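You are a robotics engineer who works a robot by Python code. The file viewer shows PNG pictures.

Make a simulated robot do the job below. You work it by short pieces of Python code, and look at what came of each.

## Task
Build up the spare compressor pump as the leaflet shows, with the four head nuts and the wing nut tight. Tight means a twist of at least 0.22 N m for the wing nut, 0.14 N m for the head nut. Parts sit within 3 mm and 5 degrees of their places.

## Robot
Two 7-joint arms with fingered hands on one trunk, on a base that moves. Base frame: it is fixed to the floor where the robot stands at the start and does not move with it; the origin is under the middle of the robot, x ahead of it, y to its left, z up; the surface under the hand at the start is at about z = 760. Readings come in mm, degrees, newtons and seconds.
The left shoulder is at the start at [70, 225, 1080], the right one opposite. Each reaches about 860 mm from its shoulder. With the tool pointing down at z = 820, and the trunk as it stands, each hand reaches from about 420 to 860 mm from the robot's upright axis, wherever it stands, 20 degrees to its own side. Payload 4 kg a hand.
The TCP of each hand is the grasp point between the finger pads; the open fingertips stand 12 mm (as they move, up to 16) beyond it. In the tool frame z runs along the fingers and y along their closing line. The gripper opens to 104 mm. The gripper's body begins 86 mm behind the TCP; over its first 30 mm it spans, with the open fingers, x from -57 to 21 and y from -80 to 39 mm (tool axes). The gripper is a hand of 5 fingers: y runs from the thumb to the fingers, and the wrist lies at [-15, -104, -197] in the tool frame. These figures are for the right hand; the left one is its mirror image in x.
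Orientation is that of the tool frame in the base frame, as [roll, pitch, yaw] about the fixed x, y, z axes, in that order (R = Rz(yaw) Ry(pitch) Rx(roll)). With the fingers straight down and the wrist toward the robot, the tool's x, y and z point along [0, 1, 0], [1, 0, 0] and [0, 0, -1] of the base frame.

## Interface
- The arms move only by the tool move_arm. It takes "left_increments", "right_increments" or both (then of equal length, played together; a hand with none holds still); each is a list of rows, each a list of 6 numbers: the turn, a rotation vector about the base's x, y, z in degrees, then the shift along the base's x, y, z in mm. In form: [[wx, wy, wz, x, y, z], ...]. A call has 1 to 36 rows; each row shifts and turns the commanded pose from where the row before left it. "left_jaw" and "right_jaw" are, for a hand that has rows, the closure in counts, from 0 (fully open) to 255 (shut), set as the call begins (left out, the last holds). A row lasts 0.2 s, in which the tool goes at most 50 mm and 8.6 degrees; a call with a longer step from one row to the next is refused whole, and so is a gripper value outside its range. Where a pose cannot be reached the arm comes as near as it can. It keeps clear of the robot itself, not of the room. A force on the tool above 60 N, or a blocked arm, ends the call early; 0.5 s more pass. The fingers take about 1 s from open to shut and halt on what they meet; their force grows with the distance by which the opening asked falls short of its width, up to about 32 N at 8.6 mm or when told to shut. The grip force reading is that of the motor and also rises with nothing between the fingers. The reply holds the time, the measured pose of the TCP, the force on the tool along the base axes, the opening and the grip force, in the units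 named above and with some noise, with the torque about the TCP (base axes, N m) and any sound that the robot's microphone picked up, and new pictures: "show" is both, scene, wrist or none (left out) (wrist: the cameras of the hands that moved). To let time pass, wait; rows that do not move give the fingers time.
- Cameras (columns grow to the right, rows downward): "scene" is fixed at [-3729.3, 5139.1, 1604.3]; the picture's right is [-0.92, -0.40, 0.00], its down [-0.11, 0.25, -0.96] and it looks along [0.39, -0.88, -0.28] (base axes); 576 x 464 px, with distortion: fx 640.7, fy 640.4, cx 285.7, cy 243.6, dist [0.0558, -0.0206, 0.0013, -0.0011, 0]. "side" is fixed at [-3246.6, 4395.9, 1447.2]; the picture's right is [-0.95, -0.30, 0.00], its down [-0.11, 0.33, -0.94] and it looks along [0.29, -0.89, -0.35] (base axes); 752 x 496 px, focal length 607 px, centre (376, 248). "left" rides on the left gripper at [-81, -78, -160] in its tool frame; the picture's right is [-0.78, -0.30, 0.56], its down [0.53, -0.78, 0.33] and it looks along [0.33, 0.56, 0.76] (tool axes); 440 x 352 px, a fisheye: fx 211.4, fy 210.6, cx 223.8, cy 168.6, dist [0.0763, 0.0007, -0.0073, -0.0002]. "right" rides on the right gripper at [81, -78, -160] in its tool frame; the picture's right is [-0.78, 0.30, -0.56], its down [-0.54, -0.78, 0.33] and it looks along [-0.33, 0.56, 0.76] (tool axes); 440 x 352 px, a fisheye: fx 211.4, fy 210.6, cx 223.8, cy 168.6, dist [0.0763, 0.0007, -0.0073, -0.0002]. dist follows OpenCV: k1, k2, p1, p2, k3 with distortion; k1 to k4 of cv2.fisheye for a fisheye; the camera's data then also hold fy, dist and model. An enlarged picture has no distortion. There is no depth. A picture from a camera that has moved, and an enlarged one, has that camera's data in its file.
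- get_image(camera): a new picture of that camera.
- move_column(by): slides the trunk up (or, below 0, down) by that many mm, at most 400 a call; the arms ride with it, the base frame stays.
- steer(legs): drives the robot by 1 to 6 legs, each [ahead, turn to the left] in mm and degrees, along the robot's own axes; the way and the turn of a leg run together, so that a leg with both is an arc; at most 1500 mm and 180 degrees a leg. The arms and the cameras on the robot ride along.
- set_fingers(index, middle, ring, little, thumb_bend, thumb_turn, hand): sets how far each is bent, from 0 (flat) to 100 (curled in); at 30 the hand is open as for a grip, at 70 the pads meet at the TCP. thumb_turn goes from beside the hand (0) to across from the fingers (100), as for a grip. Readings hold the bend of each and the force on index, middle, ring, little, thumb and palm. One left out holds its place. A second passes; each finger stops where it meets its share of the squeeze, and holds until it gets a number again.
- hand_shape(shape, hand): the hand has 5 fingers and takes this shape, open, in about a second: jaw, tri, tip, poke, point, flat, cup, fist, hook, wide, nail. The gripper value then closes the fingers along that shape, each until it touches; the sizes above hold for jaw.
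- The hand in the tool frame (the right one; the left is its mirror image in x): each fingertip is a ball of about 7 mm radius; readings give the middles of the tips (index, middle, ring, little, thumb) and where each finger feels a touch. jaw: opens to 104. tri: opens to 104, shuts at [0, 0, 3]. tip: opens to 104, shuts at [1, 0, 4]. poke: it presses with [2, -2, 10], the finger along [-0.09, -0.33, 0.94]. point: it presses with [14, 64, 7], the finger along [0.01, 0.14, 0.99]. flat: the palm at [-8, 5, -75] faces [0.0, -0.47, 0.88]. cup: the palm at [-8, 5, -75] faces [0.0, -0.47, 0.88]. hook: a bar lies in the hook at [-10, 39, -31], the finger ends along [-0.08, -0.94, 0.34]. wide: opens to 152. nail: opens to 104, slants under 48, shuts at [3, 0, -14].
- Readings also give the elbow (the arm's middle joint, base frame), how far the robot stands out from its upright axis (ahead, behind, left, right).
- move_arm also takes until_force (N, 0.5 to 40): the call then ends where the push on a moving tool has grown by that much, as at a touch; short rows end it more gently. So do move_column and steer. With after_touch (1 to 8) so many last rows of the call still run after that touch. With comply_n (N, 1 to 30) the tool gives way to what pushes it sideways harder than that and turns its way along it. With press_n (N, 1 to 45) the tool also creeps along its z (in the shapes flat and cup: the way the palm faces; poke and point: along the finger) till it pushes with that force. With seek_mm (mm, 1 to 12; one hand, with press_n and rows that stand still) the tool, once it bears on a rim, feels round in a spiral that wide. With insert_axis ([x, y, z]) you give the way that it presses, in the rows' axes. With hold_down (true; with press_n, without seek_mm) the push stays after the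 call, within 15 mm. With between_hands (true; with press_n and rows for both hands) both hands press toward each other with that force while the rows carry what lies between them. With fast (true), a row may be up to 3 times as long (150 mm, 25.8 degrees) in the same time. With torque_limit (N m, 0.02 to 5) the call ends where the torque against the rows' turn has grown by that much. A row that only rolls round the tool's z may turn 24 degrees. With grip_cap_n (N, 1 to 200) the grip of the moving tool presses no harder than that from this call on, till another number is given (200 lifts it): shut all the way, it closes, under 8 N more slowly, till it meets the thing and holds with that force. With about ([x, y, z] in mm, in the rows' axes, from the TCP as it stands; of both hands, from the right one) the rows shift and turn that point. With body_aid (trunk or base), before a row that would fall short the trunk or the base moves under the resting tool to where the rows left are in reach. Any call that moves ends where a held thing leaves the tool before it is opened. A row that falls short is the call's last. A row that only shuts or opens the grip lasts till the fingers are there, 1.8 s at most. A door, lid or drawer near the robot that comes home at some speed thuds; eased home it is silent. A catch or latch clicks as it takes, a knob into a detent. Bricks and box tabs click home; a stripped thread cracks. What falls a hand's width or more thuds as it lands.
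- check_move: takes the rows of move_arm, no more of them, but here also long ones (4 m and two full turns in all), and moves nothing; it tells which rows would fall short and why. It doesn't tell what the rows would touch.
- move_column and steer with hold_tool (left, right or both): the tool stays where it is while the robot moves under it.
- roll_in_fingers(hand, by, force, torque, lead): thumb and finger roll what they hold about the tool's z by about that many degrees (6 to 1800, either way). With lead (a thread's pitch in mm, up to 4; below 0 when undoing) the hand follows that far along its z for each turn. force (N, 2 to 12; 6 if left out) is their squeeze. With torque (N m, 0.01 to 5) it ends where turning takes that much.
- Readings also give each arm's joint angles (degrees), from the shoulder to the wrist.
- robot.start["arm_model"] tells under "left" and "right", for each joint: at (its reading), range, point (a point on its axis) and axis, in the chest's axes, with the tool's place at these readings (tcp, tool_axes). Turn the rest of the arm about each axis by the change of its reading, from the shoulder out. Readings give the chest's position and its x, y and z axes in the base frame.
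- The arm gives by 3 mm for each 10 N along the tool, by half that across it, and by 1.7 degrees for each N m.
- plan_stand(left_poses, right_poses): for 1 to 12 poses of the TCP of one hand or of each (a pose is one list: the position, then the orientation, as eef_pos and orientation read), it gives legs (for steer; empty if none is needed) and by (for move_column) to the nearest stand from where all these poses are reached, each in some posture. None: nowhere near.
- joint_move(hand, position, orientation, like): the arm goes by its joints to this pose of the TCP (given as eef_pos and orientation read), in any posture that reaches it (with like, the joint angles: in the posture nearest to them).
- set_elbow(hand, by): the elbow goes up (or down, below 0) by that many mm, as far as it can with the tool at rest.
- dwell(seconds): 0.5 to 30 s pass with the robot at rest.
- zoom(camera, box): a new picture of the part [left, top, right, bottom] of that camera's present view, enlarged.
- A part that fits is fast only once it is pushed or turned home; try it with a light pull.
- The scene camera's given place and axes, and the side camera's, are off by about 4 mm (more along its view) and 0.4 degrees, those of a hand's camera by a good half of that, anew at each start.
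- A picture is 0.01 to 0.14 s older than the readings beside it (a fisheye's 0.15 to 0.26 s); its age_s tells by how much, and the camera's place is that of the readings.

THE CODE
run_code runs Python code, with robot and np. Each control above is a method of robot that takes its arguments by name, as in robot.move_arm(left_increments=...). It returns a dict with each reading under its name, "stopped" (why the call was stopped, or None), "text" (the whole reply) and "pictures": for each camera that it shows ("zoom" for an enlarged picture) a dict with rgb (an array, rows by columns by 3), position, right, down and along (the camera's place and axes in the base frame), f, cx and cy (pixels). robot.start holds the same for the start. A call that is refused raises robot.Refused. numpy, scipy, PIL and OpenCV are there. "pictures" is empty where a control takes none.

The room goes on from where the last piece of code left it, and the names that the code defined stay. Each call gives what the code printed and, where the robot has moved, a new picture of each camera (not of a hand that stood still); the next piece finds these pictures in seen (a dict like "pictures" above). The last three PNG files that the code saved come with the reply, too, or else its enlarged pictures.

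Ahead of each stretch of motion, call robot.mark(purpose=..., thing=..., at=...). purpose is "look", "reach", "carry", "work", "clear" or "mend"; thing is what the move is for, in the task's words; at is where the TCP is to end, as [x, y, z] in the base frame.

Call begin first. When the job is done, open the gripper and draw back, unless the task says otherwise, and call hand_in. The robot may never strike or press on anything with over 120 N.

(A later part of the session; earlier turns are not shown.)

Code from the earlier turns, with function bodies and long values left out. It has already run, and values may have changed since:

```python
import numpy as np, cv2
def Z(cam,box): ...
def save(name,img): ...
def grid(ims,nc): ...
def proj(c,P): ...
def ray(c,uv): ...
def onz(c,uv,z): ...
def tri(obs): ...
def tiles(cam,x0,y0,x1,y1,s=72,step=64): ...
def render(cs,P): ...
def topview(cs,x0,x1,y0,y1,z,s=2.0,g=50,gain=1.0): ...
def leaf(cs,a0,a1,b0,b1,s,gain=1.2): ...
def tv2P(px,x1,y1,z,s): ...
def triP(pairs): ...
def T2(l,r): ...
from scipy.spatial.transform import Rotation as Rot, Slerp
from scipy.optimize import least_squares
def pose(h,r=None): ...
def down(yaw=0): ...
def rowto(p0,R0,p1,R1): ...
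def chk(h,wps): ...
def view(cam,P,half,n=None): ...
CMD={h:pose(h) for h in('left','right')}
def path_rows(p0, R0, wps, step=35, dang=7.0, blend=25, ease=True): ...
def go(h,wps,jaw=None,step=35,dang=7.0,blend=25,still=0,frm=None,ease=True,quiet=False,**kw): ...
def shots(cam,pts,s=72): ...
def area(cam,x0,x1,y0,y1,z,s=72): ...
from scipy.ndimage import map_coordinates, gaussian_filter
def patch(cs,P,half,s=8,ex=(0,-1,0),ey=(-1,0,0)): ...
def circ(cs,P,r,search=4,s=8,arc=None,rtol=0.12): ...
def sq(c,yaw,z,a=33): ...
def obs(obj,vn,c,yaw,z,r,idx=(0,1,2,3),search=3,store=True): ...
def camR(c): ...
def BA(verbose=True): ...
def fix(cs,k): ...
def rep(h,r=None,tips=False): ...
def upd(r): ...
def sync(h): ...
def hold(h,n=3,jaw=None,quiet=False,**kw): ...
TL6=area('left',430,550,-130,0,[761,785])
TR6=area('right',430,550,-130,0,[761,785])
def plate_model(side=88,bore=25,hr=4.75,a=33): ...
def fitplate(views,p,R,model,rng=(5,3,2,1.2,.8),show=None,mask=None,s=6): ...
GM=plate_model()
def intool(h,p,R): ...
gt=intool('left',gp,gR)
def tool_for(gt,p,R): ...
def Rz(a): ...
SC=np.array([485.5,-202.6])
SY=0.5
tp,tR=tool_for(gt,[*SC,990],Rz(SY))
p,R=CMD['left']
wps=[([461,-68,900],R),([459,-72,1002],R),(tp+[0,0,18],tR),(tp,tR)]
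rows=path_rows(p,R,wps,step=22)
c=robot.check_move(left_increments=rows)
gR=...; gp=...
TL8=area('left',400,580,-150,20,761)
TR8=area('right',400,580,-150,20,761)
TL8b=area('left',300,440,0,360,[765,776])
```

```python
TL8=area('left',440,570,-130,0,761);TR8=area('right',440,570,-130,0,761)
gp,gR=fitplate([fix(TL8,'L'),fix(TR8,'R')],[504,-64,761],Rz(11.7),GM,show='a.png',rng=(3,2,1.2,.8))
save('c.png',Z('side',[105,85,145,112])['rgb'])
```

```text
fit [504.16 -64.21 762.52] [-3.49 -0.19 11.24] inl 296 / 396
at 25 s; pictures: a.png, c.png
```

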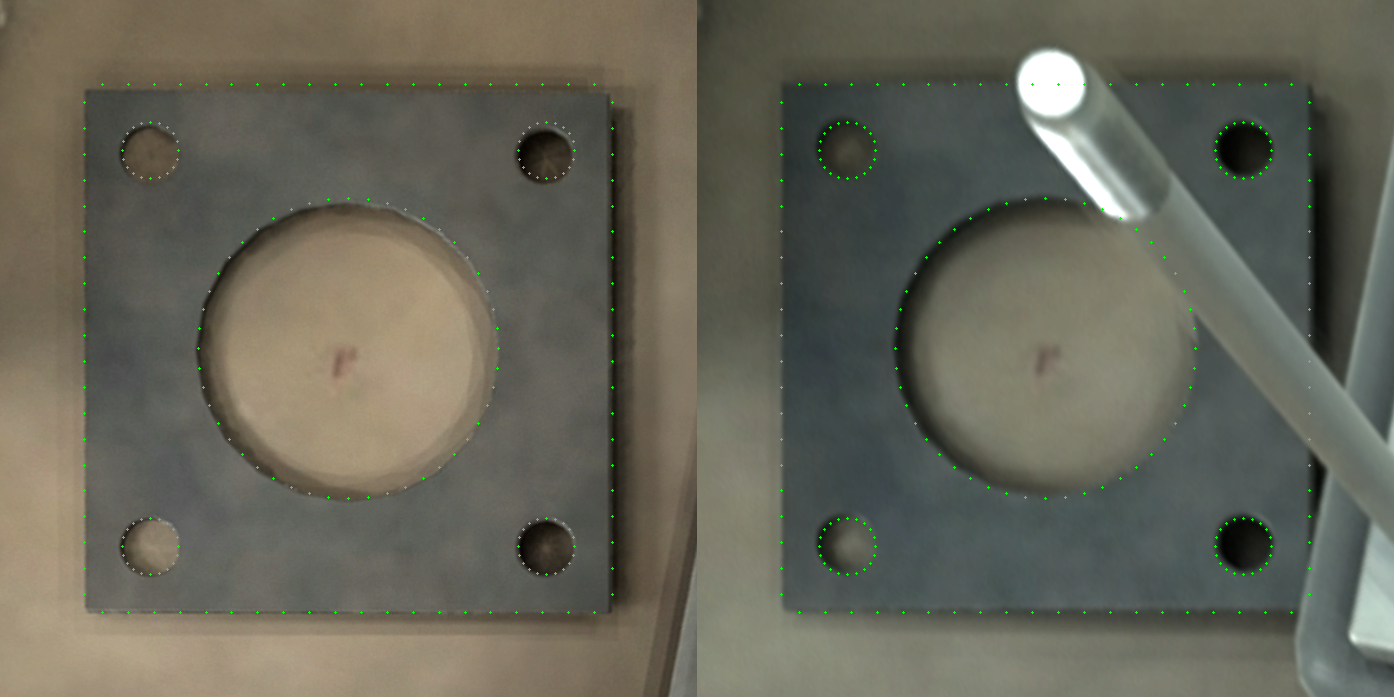

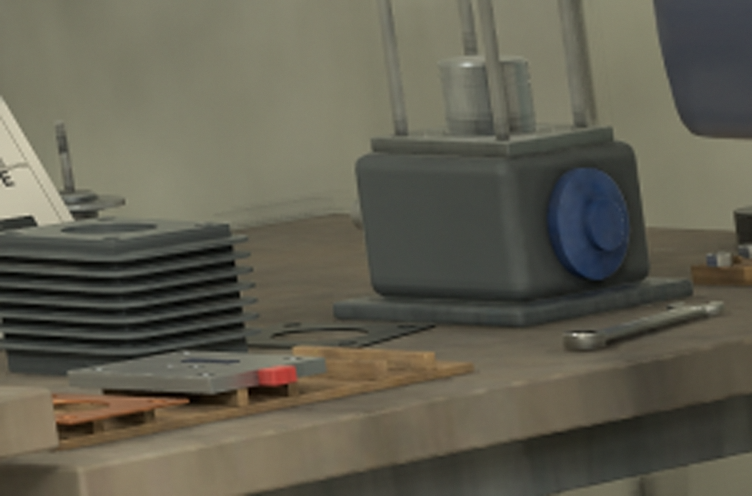

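```python
def tilt_tool(R,ax,deg): return R*Rot.from_rotvec(np.eye(3)['xyz'.index(ax)]*deg,degrees=True)
Rn=tilt_tool(down(11.2),'y',-6);print(Rn.apply([1,0,0]))
web=np.array([504.2-34.5*np.cos(np.radians(11.2)),-64.2-34.5*np.sin(np.radians(11.2)),760.5])
tp=web-Rn.apply([-1,-0.6,-7.5]);print(web,tp)
robot.mark(purpose='mend',thing='fallen black base gasket',at=[float(x) for x in tp])
r=go('left',[(tp+[0,0,30],Rn)],jaw=184,still=2,quiet=True);rep('left',r,tips=True)
TL9=area('left',440,570,-130,0,761);TR9=area('right',440,570,-130,0,761)
gp,gR=fitplate([fix(TL9,'L'),fix(TR9,'R')],[504,-64,761],Rz(11.2),GM,show='a.png',rng=(3,2,1.2,.8),mask=lambda v,q:q[1]<5)
```

```text
[-0.19317032  0.97558138 -0.10452846]
[470.35704714 -70.90108512 760.5       ] [470.90472256 -70.57799614 752.93655732]
t 26.9 left pos [471.3, -69.2, 783.4] ori [179.8, 6.0, 101.0] F [0.0, 0.0, -0.6] T [-0.03, -0.01, -0.01] w 29.2 gf 0.1 ff [0.0, 0.0, 0.1, 0.0, 0.1, 0.1] stopped None
  tips [[-2.6, 22.3, -13.7], [8.3, -4.0, -47.5], [25.2, -7.3, -54.7], [37.1, -8.3, -60.5], [-1.7, -22.9, -15.0]] bend [71.0, 93.0, 95.0, 96.0, 50.0, 100.0] q [89.4, 5.9, -106.7, 106.6, 48.2, -86.3, 121.0] elb [402.9, 239.9, 1065.0]
   left_mean force : [-0.03, -0.31, 0.2]
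   left joints allow a turn about the tool's z of : [90.0, -80.0]
fit [505.75 -62.03 754.82] [-1.2  -2.97 10.94] inl 146 / 193
at 27 s; pictures: scene, left, side, a.png
```

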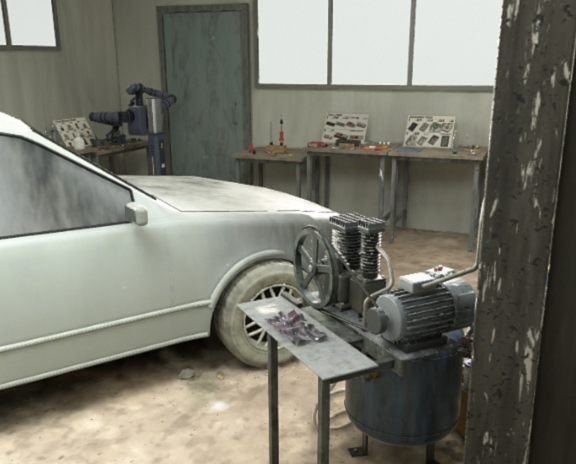

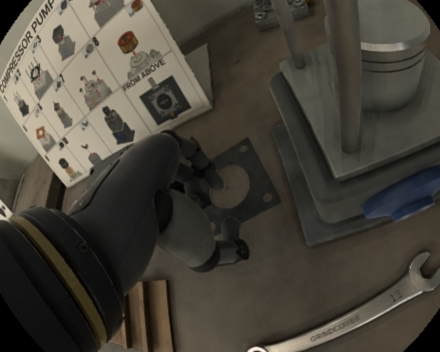

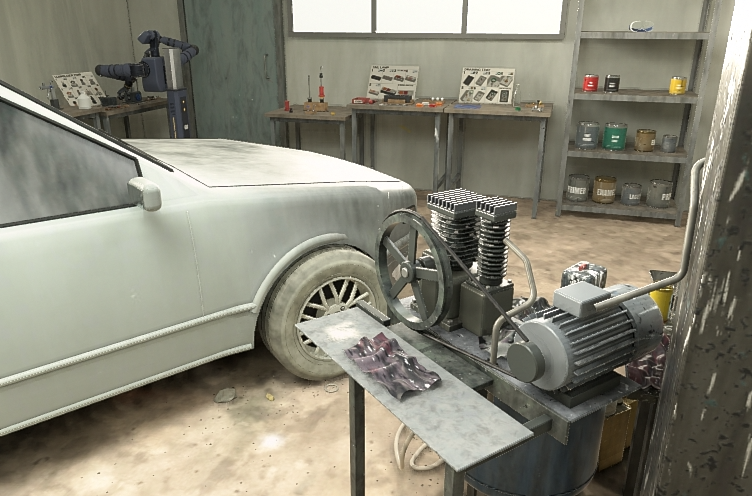

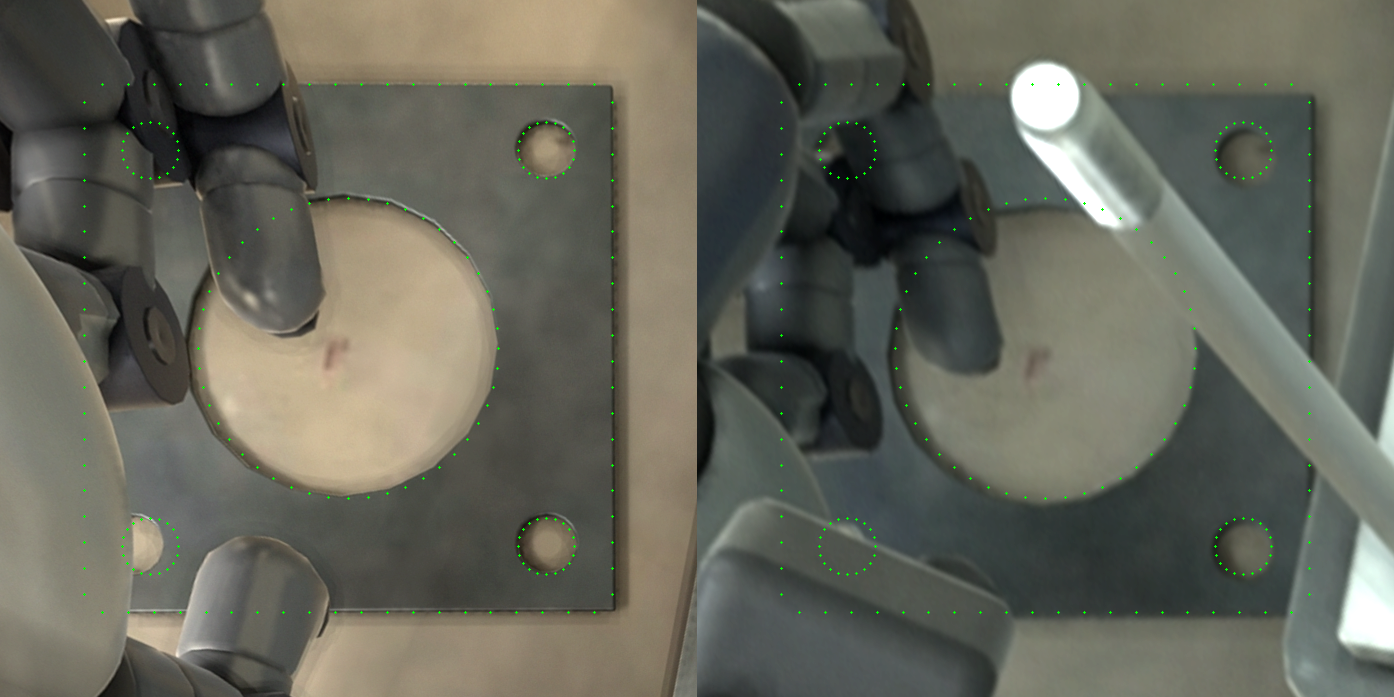

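```python
for cs in(fix(TL9,'L'),fix(TR9,'R')):
    q=[circ(cs,P,4.75,3)[0] for P in np.array(sq((503,-64),11.2,760.8))[[1,3]]]
    d=q[0]-q[1];yaw=np.degrees(np.arctan2(d[1],d[0]));c=(q[0]+q[1])/2+Rz(yaw).apply([0,33,0])
    print(np.round(q,2),np.linalg.norm(d),yaw,c, circ(cs,[503,-64,760.8],25,3,arc=(-80,120))[:2])
```

```text
[[ 542.    -89.03  760.8 ]
 [ 477.47 -102.13  760.8 ]] 65.83991606856524 11.46957043640028 [503.17086864 -63.23982092 760.8       ] (array([503.17367491, -63.24891229, 760.8       ]), np.float64(25.023057287533703))
[[ 541.58  -90.4   760.8 ]
 [ 476.53 -103.67  760.8 ]] 66.3932688709627 11.524383890206435 [502.46355797 -64.69873105 760.8       ] (array([502.113804  , -65.18787525, 760.8       ]), np.float64(24.663293218036323))
at 27 s; pictures: none, as the robot has not moved
```

```python
def nudge(h,d,rot=(0,0,0),**kw):
    p,R=CMD[h];return go(h,[(p+np.array(d,float),Rot.from_rotvec(rot,degrees=True)*R)],**kw)
r=nudge('left',[-1.6,-0.8,-27],step=12)
r=hold('left',7,press_n=5)
r=hold('left',8,jaw=255,grip_cap_n=6,press_n=4)
TL5=area('left',440,560,-130,0,[761])
save('a.png',topview(fix(TL5,'L'),420,560,-130,0,761,s=7,g=20,gain=2))
```

```text
t 28.2 left pos [466.6, -72.0, 755.3] ori [179.8, 5.8, 101.0] F [-0.1, 0.3, 0.1] T [-0.01, 0.0, 0.0] w 29.2 gf 0.0 ff [0.0, 0.1, 0.2, 0.0, 0.0, 0.0] stopped None
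   left joints allow a turn about the tool's z of : [200.0, -80.0]
t 29.9 left pos [468.9, -72.2, 753.1] ori [179.7, 5.9, 101.1] F [-0.1, 1.9, 6.8] T [0.0, 0.04, 0.0] w 28.8 gf 0.0 ff [1.9, 0.0, 0.0, 0.0, 3.9, 0.1] stopped None
  tips [[-2.3, 20.9, -14.1], [8.3, -4.0, -47.5], [25.2, -7.3, -54.7], [37.1, -8.3, -60.5], [-1.7, -22.9, -15.0]] bend [71.0, 93.0, 95.0, 96.0, 50.0, 100.0] q [85.8, 5.1, -108.9, 104.7, 44.3, -85.1, 122.2] elb [401.4, 236.2, 1042.7]
   left_mean force : [-0.46, 0.66, 3.95]
   left_touch : [[-4.8, 19.2, -6.9], None, None, None, [1.9, -25.7, -7.8]]
   left joints allow a turn about the tool's z of : [200.0, -80.0]
t 32.0 left pos [467.1, -71.5, 752.8] ori [179.7, 5.9, 101.0] F [0.4, 0.6, 4.0] T [-0.03, 0.04, -0.01] w 14.1 gf 5.7 ff [8.8, 0.1, 0.0, 0.0, 9.1, 0.1] stopped None
  tips [[-3.9, 14.0, -14.0], [8.5, -4.3, -57.4], [25.2, -6.1, -64.5], [36.0, -7.7, -68.2], [-3.4, -16.4, -14.4]] bend [73.0, 100.0, 100.0, 100.0, 50.0, 100.0] q [85.7, 5.1, -108.9, 104.8, 44.3, -85.2, 122.2] elb [401.4, 236.2, 1042.7]
   left_mean force : [-0.37, 0.69, 4.16]
   left_touch : [[1.1, 10.6, -8.3], None, None, None, [1.3, -10.8, -7.8]]
   left joints allow a turn about the tool's z of : [200.0, -80.0]
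at 32 s; pictures: scene, left, side, a.png
```

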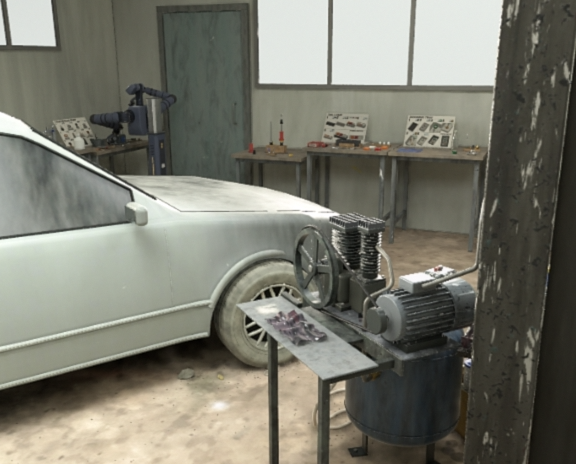

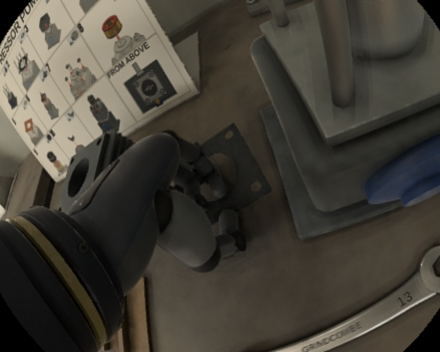

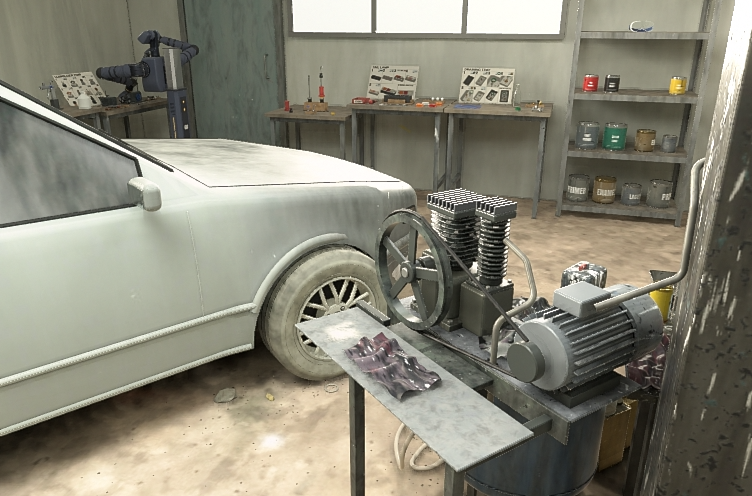

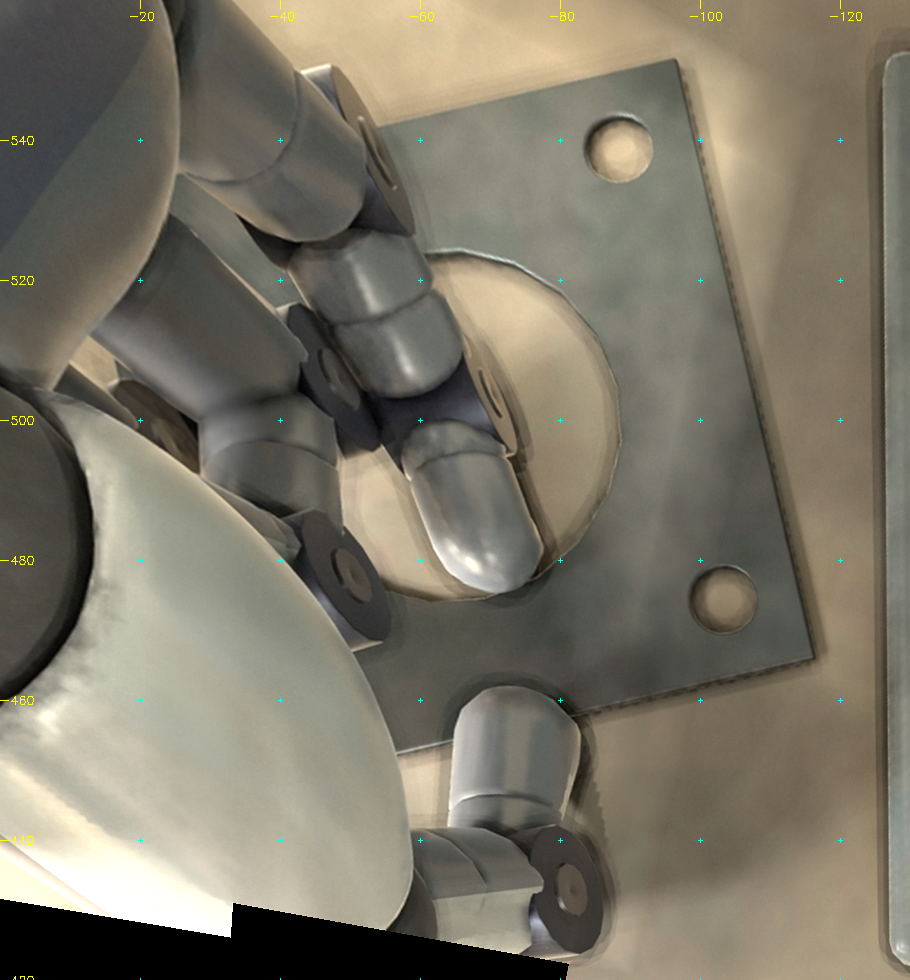

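```python
gt=intool('left',np.array([499.1,-63.7,760.8]),Rz(11.5));print(gt[0])
sync('left');p0,R0=CMD['left']
def grows(lst,frm):
    rows=[];p,R=frm
    for q,yaw in lst:
        q,Q=tool_for(gt,q,Rz(yaw));rows.append([float(x) for x in rowto(p,R,q,Q)]);p,R=q,Q
    return rows,(p,R)
lst=[([499.1,-63.7,763],11.5),([496,-63,764.5],11),([483,-59,764.5],9.5),([462,-52,764.5],7),([439,-45,764.5],4.5),([418,-39,765],2.5),([405,-35,772],1),([398,-29,783],.5),([389,-2,787],.5),([380,36,787],.5),([376,66,786],.5),([375,76,781],.5),([375,76,776.3],.5),([375,76,776.3],.5)]
rows,end=grows(lst,(p0,R0));print(np.round(rows,1))
c=robot.check_move(left_increments=rows);print(c['text'])
if 'every row' in c['text']:
    robot.mark(purpose='mend',thing='black base gasket, back onto its rails for a deeper grip',at=[float(x) for x in end[0]])
    r=upd(robot.move_arm(left_increments=rows));CMD['left']=end if not r['stopped'] else pose('left');rep('left',r,tips=True)
    TL10=area('left',310,450,-40,140,[776])
    save('a.png',topview(fix(TL10,'L'),300,460,-40,150,776,s=5,g=20,gain=2))
```

```text
[ 0.72024899 32.94242954 -7.94465717]
[[ -0.   -0.   -0.    0.    0.    2.2]
 [  0.    0.   -0.5  -3.2   1.    1.5]
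 [ -0.    0.   -1.5 -13.2   4.8   0. ]
 [  0.   -0.   -2.5 -21.3   8.4   0. ]
 [ -0.    0.   -2.5 -23.2   8.4   0. ]
 [  0.   -0.   -2.  -21.1   7.1   0.5]
 [  0.    0.   -1.5 -13.1   4.9   7. ]
 [ -0.    0.   -0.5  -7.    6.3  11. ]
 [  0.    0.    0.   -9.   27.    4. ]
 [  0.    0.    0.   -9.   38.    0. ]
 [  0.    0.    0.   -4.   30.   -1. ]
 [  0.    0.    0.   -1.   10.   -5. ]
 [  0.    0.    0.    0.    0.   -4.7]
 [  0.    0.    0.    0.    0.    0. ]]
left hand would fall short: row 11, 12 (row 11: joint 4 at its end (1 is at the shoulder); short by 4.0 mm and 0.0 degrees; the last pose is in reach with the trunk moved by 50.0 mm; with body_aid the robot looks for a place from which the rows are in reach)
left fingertips at the last pose, as now bent (base frame): [[357.0, 73.0, 781.0], [338.0, 90.0, 822.0], [336.0, 106.0, 828.0], [335.0, 118.0, 831.0], [327.0, 73.0, 782.0]]
at 32 s; pictures: scene, side
```

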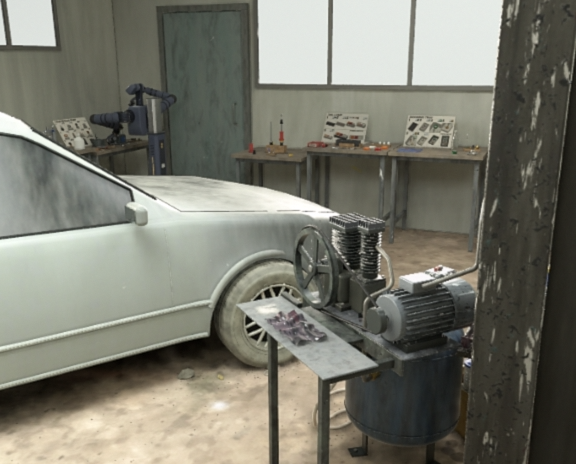

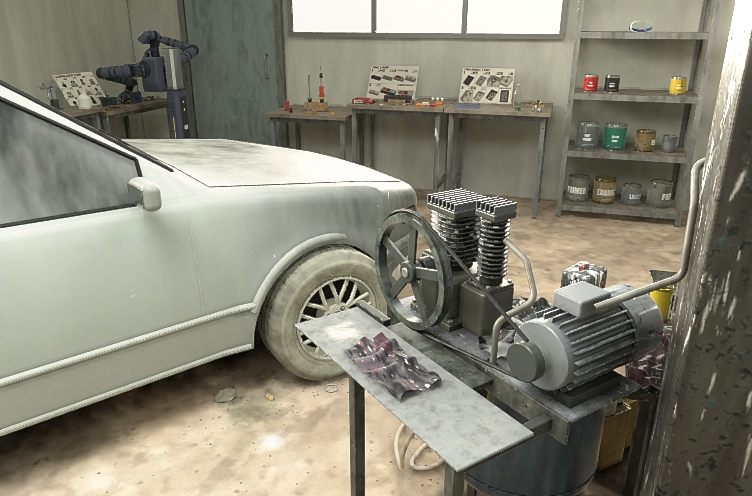

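```python
def mk(yw,xe):
    return [([499.1,-63.7,763],11.5),([496,-63,764.5],11.5),([483,-59,764.5],11),([462,-53,764.5],yw+2),([439,-47,764.5],yw+1),([419,-42,765],yw),([407,-39,772],yw),([400,-33,783],yw),([392,-4,787],yw),([xe+4,35,787],yw),([xe+1,65,786],yw),([xe,75,781],yw),([xe,75,776.3],yw),([xe,75,776.3],yw)]
for yw,xe in[(4,377),(8,376),(11.5,376)]:
    rows,end=grows(mk(yw,xe),(p0,R0));print(yw,xe,robot.check_move(left_increments=rows)['text'].split('\n')[0])
for P in([374,186,850],[374,186,778],[361,298,850],[361,298,773]):
    print(P,chk('left',[([467,-71,900],down(0)),(P,down(0))])['text'].split('\n')[0])
print(robot.plan_stand(left_poses=[[374,186,778,180,0,90],[374,186,900,180,0,90],[361,298,773,180,0,90],[361,298,900,180,0,90],[485,-205,1060,180,0,90],[485,-205,920,180,0,90],[375,75,772,180,0,90]])['text'])
```

```text
4 377 every row is in reach
8 376 every row is in reach
11.5 376 every row is in reach
[374, 186, 850] left hand would fall short: row 2 (row 2: joint 4 at its end (1 is at the shoulder); short by 62.0 mm and 0.0 degrees; the last pose is in reach with the trunk moved by 100.0 mm; with body_aid the robot looks for a place from which the rows are in reach)
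[374, 186, 778] left hand would fall short: row 2 (row 2: joint 4 at its end (1 is at the shoulder); short by 35.0 mm and 0.0 degrees; the last pose is in reach with the trunk moved by 50.0 mm; with body_aid the robot looks for a place from which the rows are in reach)
[361, 298, 850] left hand would fall short: row 2 (row 2: joint 4 at its end (1 is at the shoulder); short by 150.0 mm and 0.0 degrees; the last pose is in reach with the trunk moved by 100.0 mm; with body_aid the robot looks for a place from which the rows are in reach)
[361, 298, 773] left hand would fall short: row 2 (row 2: joint 4 at its end (1 is at the shoulder); short by 133.0 mm and 0.0 degrees; the last pose is in reach with the trunk moved by 50.0 mm; with body_aid the robot looks for a place from which the rows are in reach)
legs: [[0.0, 63.4], [-167.7, 0.0], [0.0, -63.4]]
by: 0.0
at 32 s; pictures: scene, side
```

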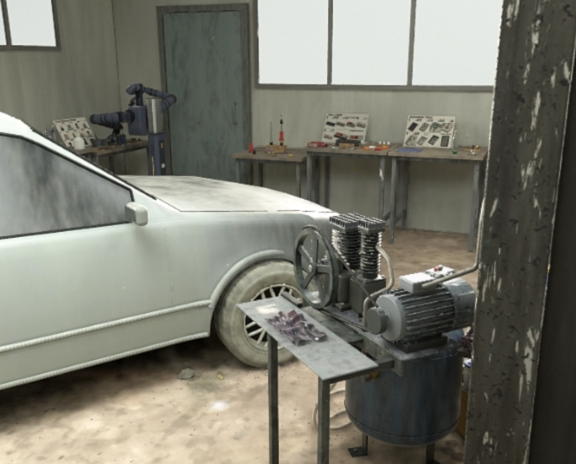

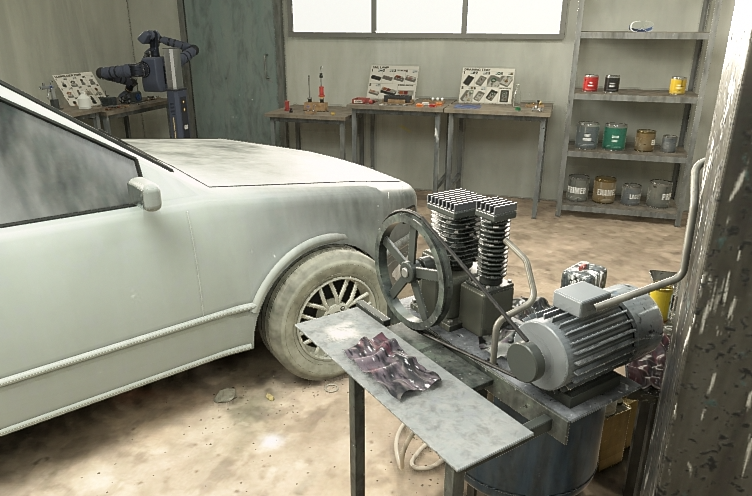

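```python
rows,end=grows(mk(8,376),(p0,R0))
robot.mark(purpose='mend',thing='black base gasket, back onto its rails for a deeper grip',at=[float(x) for x in end[0]])
r=upd(robot.move_arm(left_increments=rows));CMD['left']=end if not r['stopped'] else pose('left');rep('left',r,tips=True)
TL10=area('left',310,450,-40,140,[776])
save('a.png',topview(fix(TL10,'L'),300,460,-40,150,776,s=5,g=20,gain=2))
```

```text
t 34.9 left pos [343.0, 67.8, 766.9] ori [179.7, 6.2, 97.8] F [0.2, -0.7, 0.0] T [0.01, 0.01, 0.03] w 14.3 gf 5.8 ff [6.4, 0.1, 0.0, 0.0, 6.1, 0.0] stopped None
  tips [[-3.9, 14.0, -14.0], [8.4, -2.4, -58.8], [26.1, -3.7, -66.1], [36.9, -4.4, -69.8], [-2.1, -15.8, -15.0]] bend [73.0, 100.0, 100.0, 100.0, 50.0, 100.0] q [87.9, 25.2, -118.9, 143.1, 32.8, -95.5, 134.9] elb [376.5, 351.0, 1053.7]
   left_touch : [[0.9, 9.0, -8.4], None, None, None, [2.1, -10.1, -6.6]]
   left joints allow a turn about the tool's z of : [0.0, -50.0]
at 35 s; pictures: scene, left, side, a.png
```

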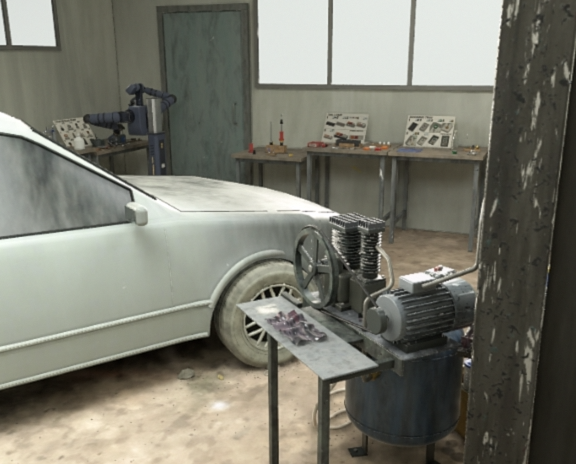

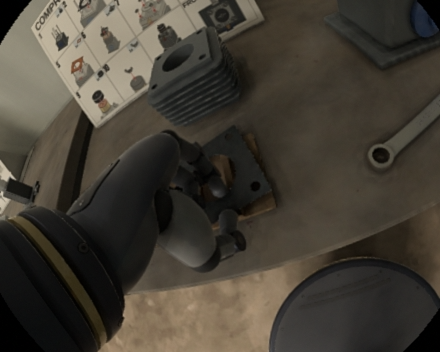

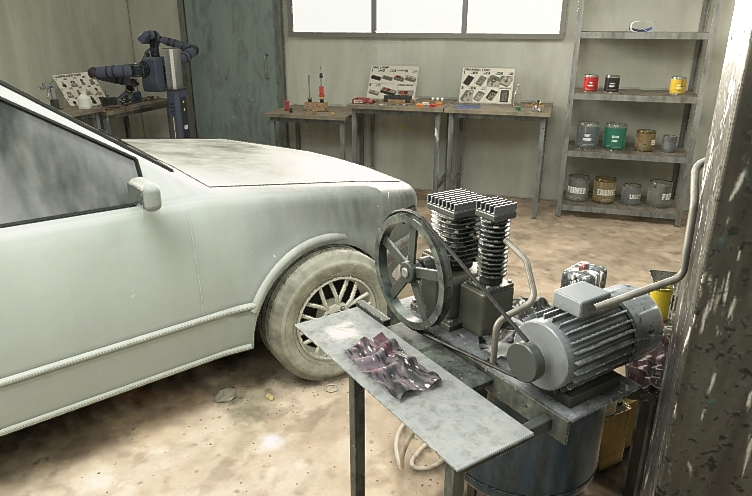

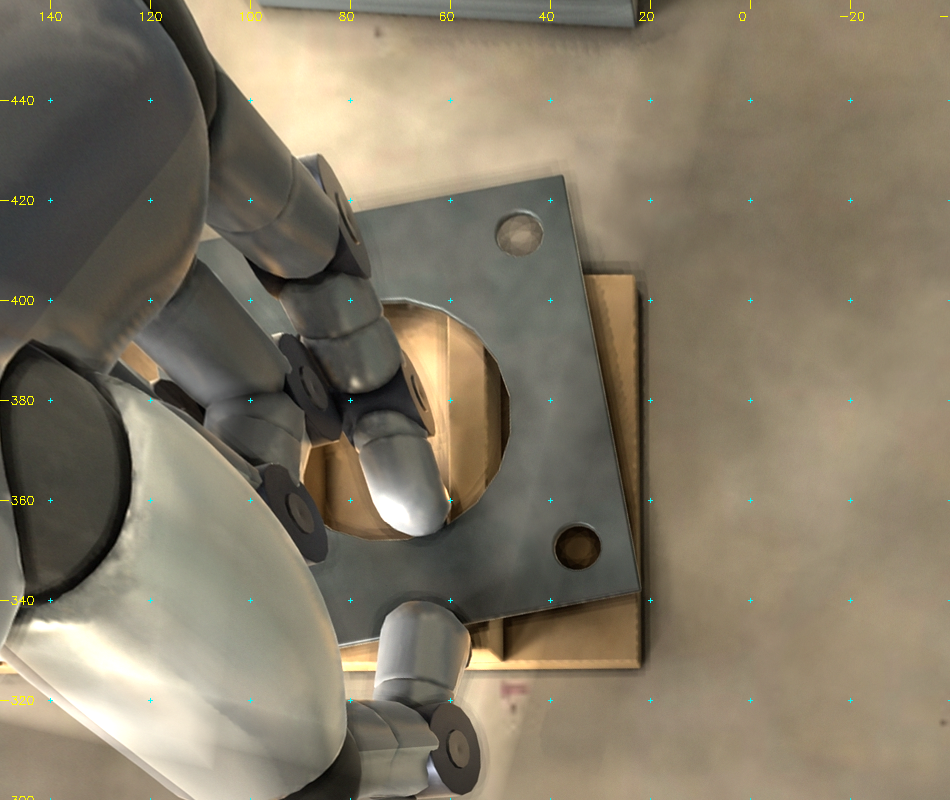

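```python
p,R=CMD['left']
rows=[[0.]*6]*2+path_rows(p,R,[(p+[2,0,10],R),([376,70,803],down(9))],step=14,blend=6,ease=False)
c=robot.check_move(left_increments=rows);print(c['text'].split('\n')[0])
r=upd(robot.move_arm(left_increments=rows,left_jaw=178));CMD['left']=(np.array([376,70,803.]),down(9));rep('left',r)
r=upd(robot.hand_shape(shape='jaw',hand='left'));rep('left',r,tips=True)
TL11=area('left',310,450,10,140,[776])
save('a.png',topview(fix(TL11,'L'),300,450,0,150,776,s=6,g=20,gain=2))
```

```text
every row is in reach
t 37.4 left pos [376.9, 68.2, 800.7] ori [-179.9, 0.4, 99.1] F [0.4, 0.6, 0.6] T [-0.04, 0.0, -0.02] w 31.5 gf 0.0 ff [0.0, 0.0, 0.1, 0.0, 0.1, 0.1] stopped None
   left joints allow a turn about the tool's z of : [80.0, -50.0]
t 38.3 left pos [377.0, 68.0, 800.5] ori [-179.9, 0.5, 99.1] F [-0.3, -0.1, 0.0] T [0.02, -0.01, 0.01] w 92.6 gf 0.0 ff [0.0, 0.0, 0.0, 0.1, 0.1, 0.0] stopped None
  tips [[-6.4, 56.1, 3.2], [10.8, 53.2, 3.9], [27.2, 52.4, 0.9], [44.1, 48.0, -14.0], [-1.2, -57.8, 2.1]] bend [33.0, 34.0, 35.0, 41.0, 36.0, 98.0] q [95.0, 24.5, -112.2, 138.5, 47.4, -95.0, 127.4] elb [376.3, 346.8, 1089.9]
at 38 s; pictures: scene, left, side, a.png
```

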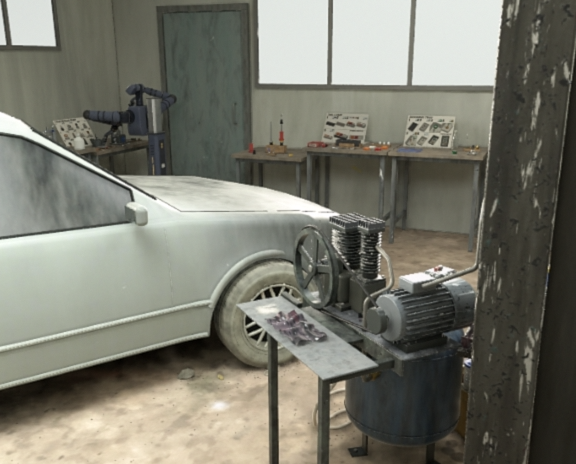

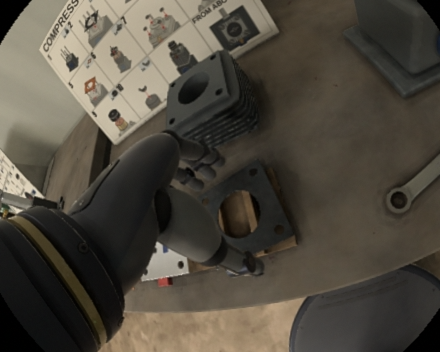

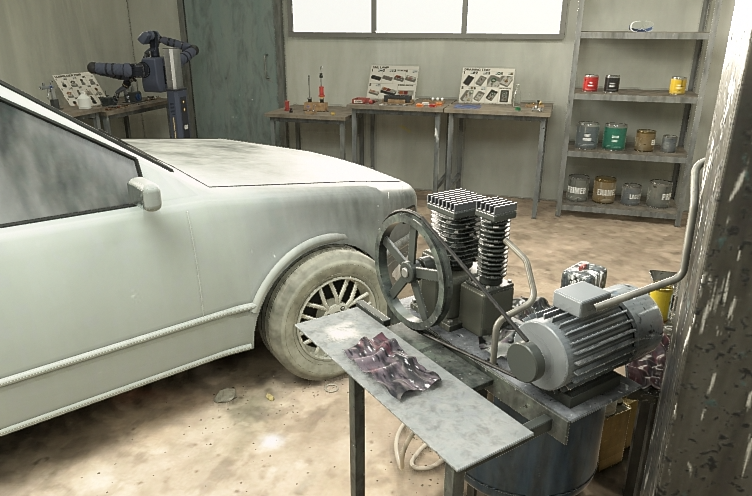

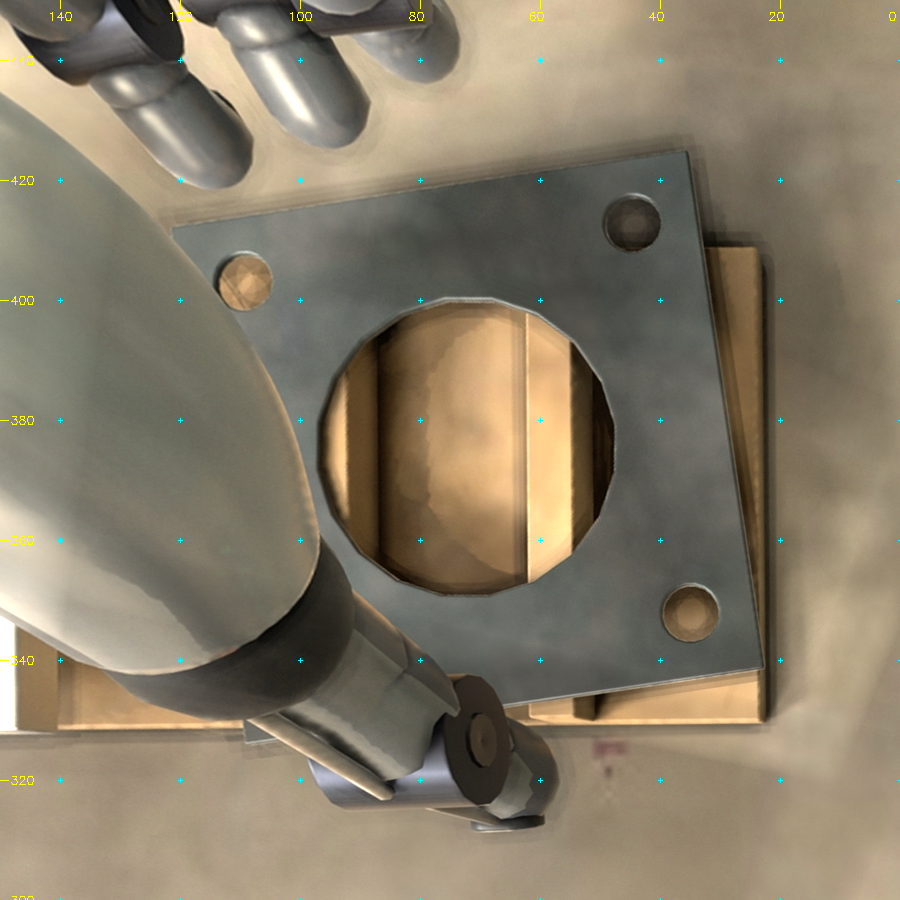

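```python
def goto_meas(h,target,R=None,**kw):
    # move by the difference between the measured pose and the target
    sync(h);return go(h,[(np.array(target,float),R if R is not None else CMD[h][1])],**kw)
robot.mark(purpose='reach',thing='black base gasket',at=[376,69,772])
CMD['left']=(np.array([376.5,69,801.8]),down(9))
r=go('left',[([376,69,772.5],down(8.6))],jaw=0,step=10,still=3,quiet=True);rep('left',r,tips=True)
```

```text
t 40.2 left pos [376.0, 70.9, 772.8] ori [-179.9, 0.4, 98.8] F [0.1, 1.0, 0.4] T [0.02, -0.04, 0.01] w 104.0 gf 0.0 ff [0.0, 0.3, 0.0, 0.0, 0.0, 0.0] stopped None
  tips [[-6.0, 58.1, 3.1], [10.3, 59.2, 4.0], [28.5, 59.7, -0.7], [43.4, 56.2, -18.6], [-1.4, -58.2, 1.9]] bend [30.0, 30.0, 30.0, 30.0, 30.0, 97.0] q [91.4, 24.4, -115.9, 137.0, 41.6, -93.9, 127.8] elb [376.8, 343.3, 1070.9]
   left_mean force : [0.18, -0.08, 0.44]
   left joints allow a turn about the tool's z of : [80.0, -50.0]
at 40 s; pictures: scene, left, side
```

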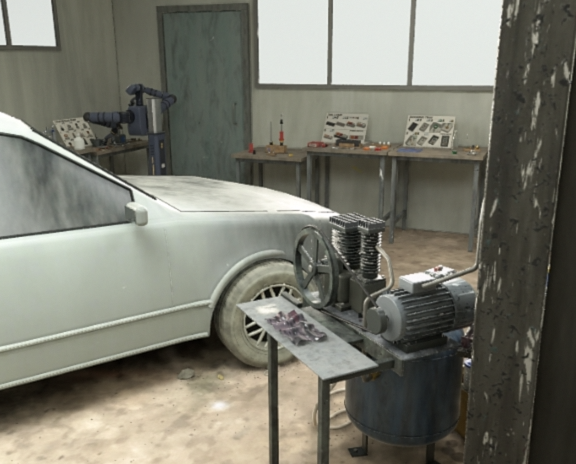

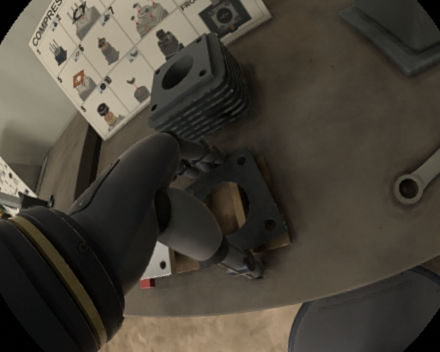

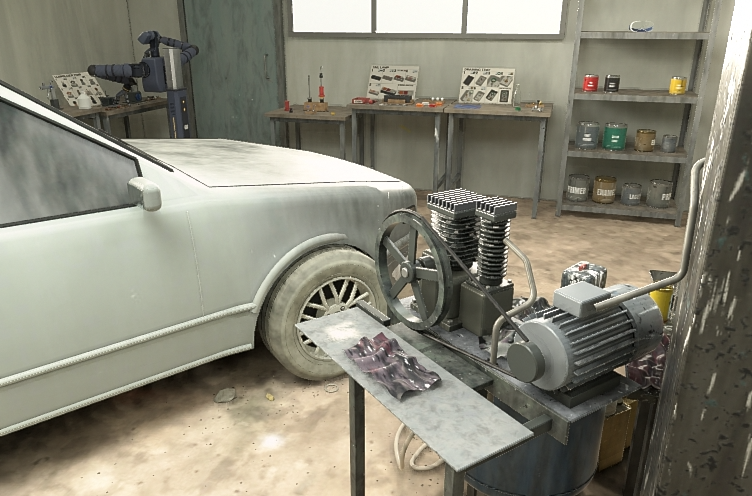

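```python
r=hold('left',3,jaw=255,grip_cap_n=4)
def gfit(name=None,R=True):
    hp,hR=pose('left');P=hp+hR.apply(gt[0])
    cs=fix(area('left',P[0]-50,P[0]+50,P[1]-50,P[1]+50,P[2]),'L')
    gp,gR=fitplate([cs],P,hR*gt[1],GM,show=name,rng=(2,1.2,.8),mask=lambda v,q:(q[1]<18) or (q[0]>28 and q[1]<36))
    g=intool('left',gp,gR);print('  in tool',g[0].round(2),(down(0)*g[1]).as_euler('xyz',degrees=True).round(2));return g
gt=intool('left',np.array([375.5,72.2,774.8]),Rz(8.5))
gt=gfit('a.png')
robot.mark(purpose='carry',thing='black base gasket',at=[485,-204,925])
r=nudge('left',[0,0,8],step=8,still=3,quiet=True);rep('left',r,tips=True)
g1=gfit()
r=hold('left',8)
g2=gfit('b.png')
```

```text
t 41.9 left pos [375.9, 70.9, 772.8] ori [-179.9, 0.4, 98.7] F [1.1, -0.6, 0.4] T [0.04, -0.06, -0.02] w 82.0 gf 3.9 ff [1.6, 2.0, 0.5, 0.1, 3.5, 0.0] stopped None
  tips [[-6.2, 46.6, 3.2], [10.6, 45.3, 4.3], [27.8, 49.6, -0.2], [41.7, 40.2, -12.3], [-0.4, -52.3, 3.1]] bend [39.0, 40.0, 38.0, 46.0, 37.0, 98.0] q [91.4, 24.4, -115.9, 137.0, 41.5, -93.8, 127.8] elb [376.8, 343.3, 1070.9]
   left_mean force : [0.36, 0.0, 0.24]
   left_touch : [[-6.5, 41.6, -2.4], [11.3, 42.9, 6.5], [26.3, 43.4, -0.1], None, [-0.5, -46.4, -0.8]]
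   left joints allow a turn about the tool's z of : [80.0, -50.0]
fit [374.13  72.24 774.16] [-0.79  0.41  8.68] inl 84 / 115
  in tool [ 1.59 -1.55 -1.37] [-0.39  0.31 -0.02]
t 42.8 left pos [376.0, 71.0, 778.8] ori [-179.9, 0.4, 98.7] F [0.7, -1.1, -0.5] T [0.0, 0.01, 0.01] w 80.9 gf 4.0 ff [1.7, 1.2, 0.4, 0.1, 3.5, 0.0] stopped None
  tips [[-6.0, 46.2, 3.9], [10.8, 44.2, 4.3], [28.5, 48.2, 0.6], [41.2, 41.3, -12.6], [-0.4, -52.3, 3.1]] bend [40.0, 42.0, 39.0, 45.0, 37.0, 98.0] q [92.1, 24.7, -114.9, 137.4, 42.8, -94.1, 127.4] elb [373.3, 350.6, 1072.9]
   left_mean force : [-0.48, -0.13, -0.24]
   left_touch : [[-6.5, 42.0, -2.1], [10.2, 41.4, -3.7], [27.4, 42.0, -2.3], None, [0.4, -45.9, -1.0]]
   left joints allow a turn about the tool's z of : [80.0, -50.0]
fit [373.45  71.14 784.08] [-0.87  0.27  8.25] inl 106 / 133
  in tool [ 0.48 -2.51 -5.27] [-0.47  0.18 -0.45]
t 44.5 left pos [376.0, 71.0, 778.8] ori [-179.9, 0.5, 98.7] F [-1.8, 0.0, -1.5] T [0.01, 0.0, -0.03] w 80.9 gf 4.4 ff [1.7, 1.2, 0.4, 0.1, 3.6, 0.0] stopped None
  tips [[-6.0, 46.2, 3.9], [10.8, 44.2, 4.3], [28.5, 48.2, 0.6], [41.2, 41.3, -12.6], [-0.4, -52.3, 3.1]] bend [40.0, 42.0, 39.0, 45.0, 37.0, 98.0] q [92.1, 24.7, -114.9, 137.4, 42.8, -94.1, 127.4] elb [373.3, 350.6, 1072.9]
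   left_mean force : [-0.7, 0.2, -0.55]
   left_touch : [[-7.0, 42.7, -3.1], [10.1, 41.5, -4.0], [27.3, 41.7, -1.3], None, [0.6, -46.6, -0.7]]
   left joints allow a turn about the tool's z of : [80.0, -50.0]
fit [373.33  71.08 784.3 ] [-0.73  0.32  8.35] inl 106 / 131
  in tool [ 0.44 -2.64 -5.5 ] [-0.23  0.22 -0.35]
at 45 s; pictures: scene, left, side, a.png, b.png
```

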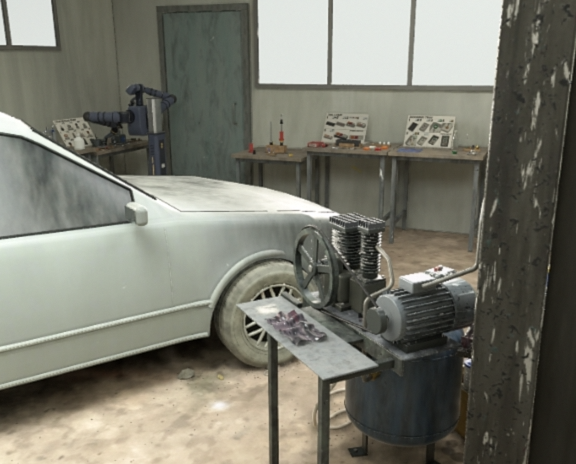

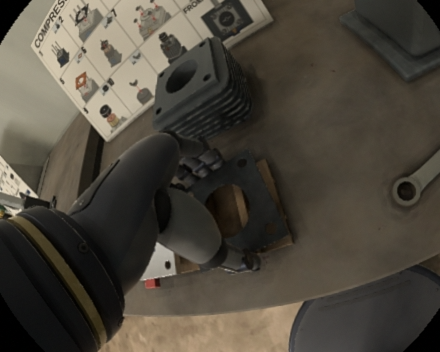

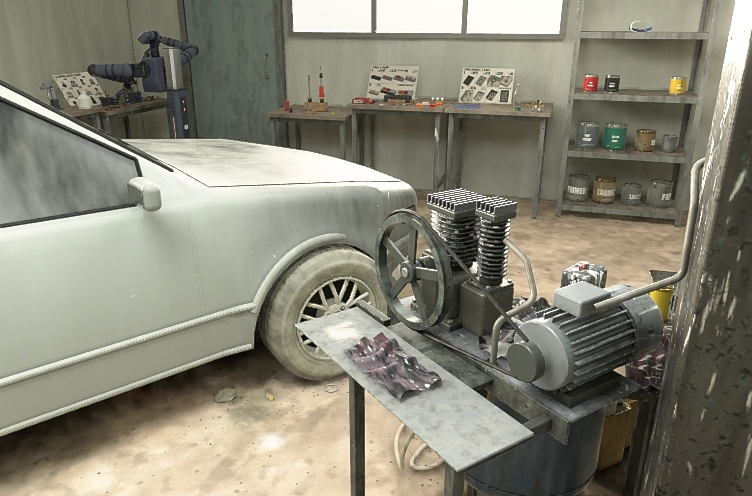

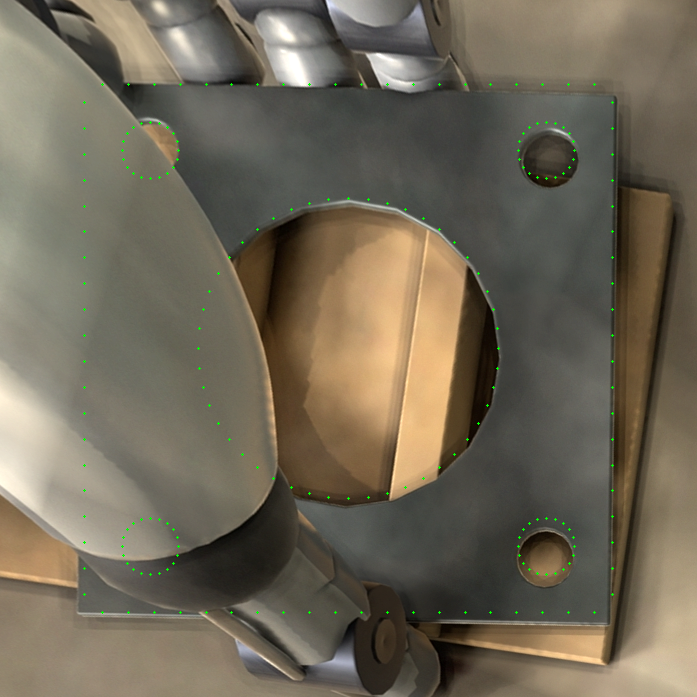

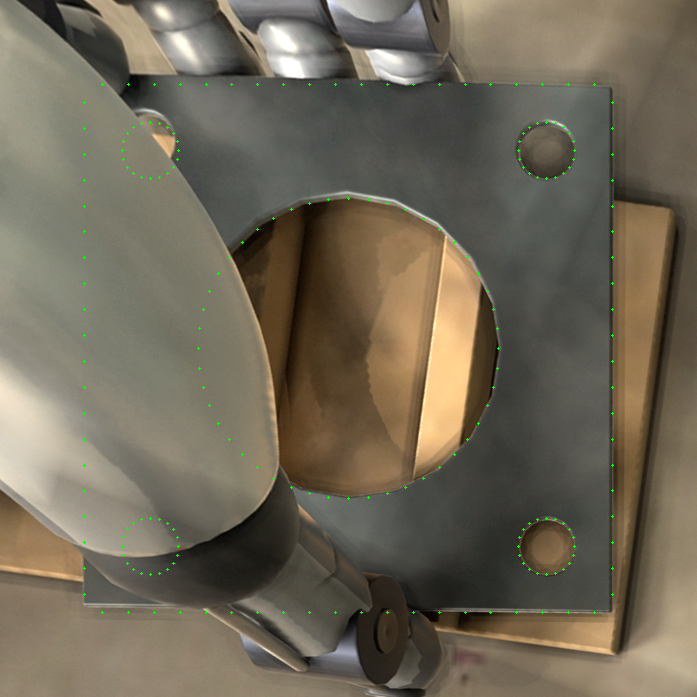

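```python
def fitplate(views,p,R,model,rng=(3,3,2,1.5,1,.7,.7),show=None,mask=None,s=6,level=None,gain=1.8,half=58):
    pts,nr=model;p=np.array(p,float)
    for w in rng:
        meas=[]
        for vi,cs in enumerate(views):
            t=np.arange(-w,w+1e-6,1/8.);tang=np.c_[-nr[:,1],nr[:,0],nr[:,2]*0]
            prof=0
            for o in(-.4,0,.4):
                G=p+R.apply((pts[:,None]+t[None,:,None]*nr[:,None]+o*tang[:,None]).reshape(-1,3)).reshape(len(pts),len(t),3)
                im=render(cs,G).astype(float);prof=prof+np.log(im+12)/3
            g=np.linalg.norm(np.gradient(gaussian_filter(prof,(0,1.5,0),mode='nearest'),axis=1),axis=2)
            k=(g*np.exp(-(t/(w*2))**2)).argmax(1)
            for i in range(len(pts)):
                if g[i,k[i]]>0.025 and 0<k[i]<len(t)-1 and im[i].sum(1).min()>0 and (mask is None or mask(vi,pts[i])):
                    meas.append((vi,i,p+R.apply(pts[i]+t[k[i]]*nr[i])))
        O=np.array([views[m[0]][0]['position'] for m in meas]);Q=np.array([m[2] for m in meas]);I=[m[1] for m in meas]
        def f(x):
            R2=Rot.from_rotvec(x[3:],degrees=True)*R;p2=p+x[:3]
            o=R2.inv().apply(O-p2);d=R2.inv().apply(Q-O)
            X=o+d*((pts[I,2]-o[:,2])/d[:,2])[:,None]
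            return ((X-pts[I])*nr[I]).sum(1)
        x=np.zeros(6);pw=np.array([.02,.02,.02,.05,.05,.02])
        if level: pw=np.array([.02,.02,level[0],level[1],level[1],.02])
        for sc in(w,w/2,w/4,max(.15,w/6)):
            for it in range(3):
                e=f(x);J=np.array([(f(x+np.eye(6)[j]*1e-3)-e)/1e-3 for j in range(6)]).T
                W=1/(1+(e/sc)**2)
                x=x-np.linalg.solve(J.T@(J*W[:,None])+np.diag(pw**2),J.T@(W*e)+pw**2*x)
        e=f(x);p=p+x[:3];R=Rot.from_rotvec(x[3:],degrees=True)*R
    print('fit',p.round(2),R.as_euler('xyz',degrees=True).round(2),'inl',int((abs(e)<.25).sum()),'/',len(meas))
    ims=[]
    for cs in views:
        im,t=patch(cs,p,half,s,R.apply([0,-1,0]),R.apply([-1,0,0]));im=(im*gain).clip(0,255).astype(np.uint8).copy()
        for q in pts: cv2.circle(im,(int(round((half-q[1])*s)),int(round((half-q[0])*s))),1,(0,255,0),-1)
        ims.append(im)
    if show: save(show,grid(ims,len(ims)))
    return p,R
def lmask(v,q): return (q[1]<5) or (q[0]>26 and q[1]<33) or (q[0]<-43 and q[1]>22)
hp,hR=pose('left');P=hp+hR.apply(gt[0])
cs=fix(area('left',P[0]-50,P[0]+50,P[1]-50,P[1]+50,P[2]),'L');cr=fix(area('right',P[0]-50,P[0]+50,P[1]-50,P[1]+50,P[2]),'R')
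gp,gR=fitplate([cs],P,hR*gt[1],GM,show='a.png',mask=lmask)
gt=intool('left',gp,gR);print(gt[0].round(2),(down(0)*gt[1]).as_euler('xyz',degrees=True).round(2))
```

```text
fit [374.02  71.6  783.59] [ 0.64 -0.89  7.78] inl 88 / 127
[ 0.85 -1.87 -4.79] [ 1.14 -0.99 -0.93]
at 45 s; pictures: a.png
```

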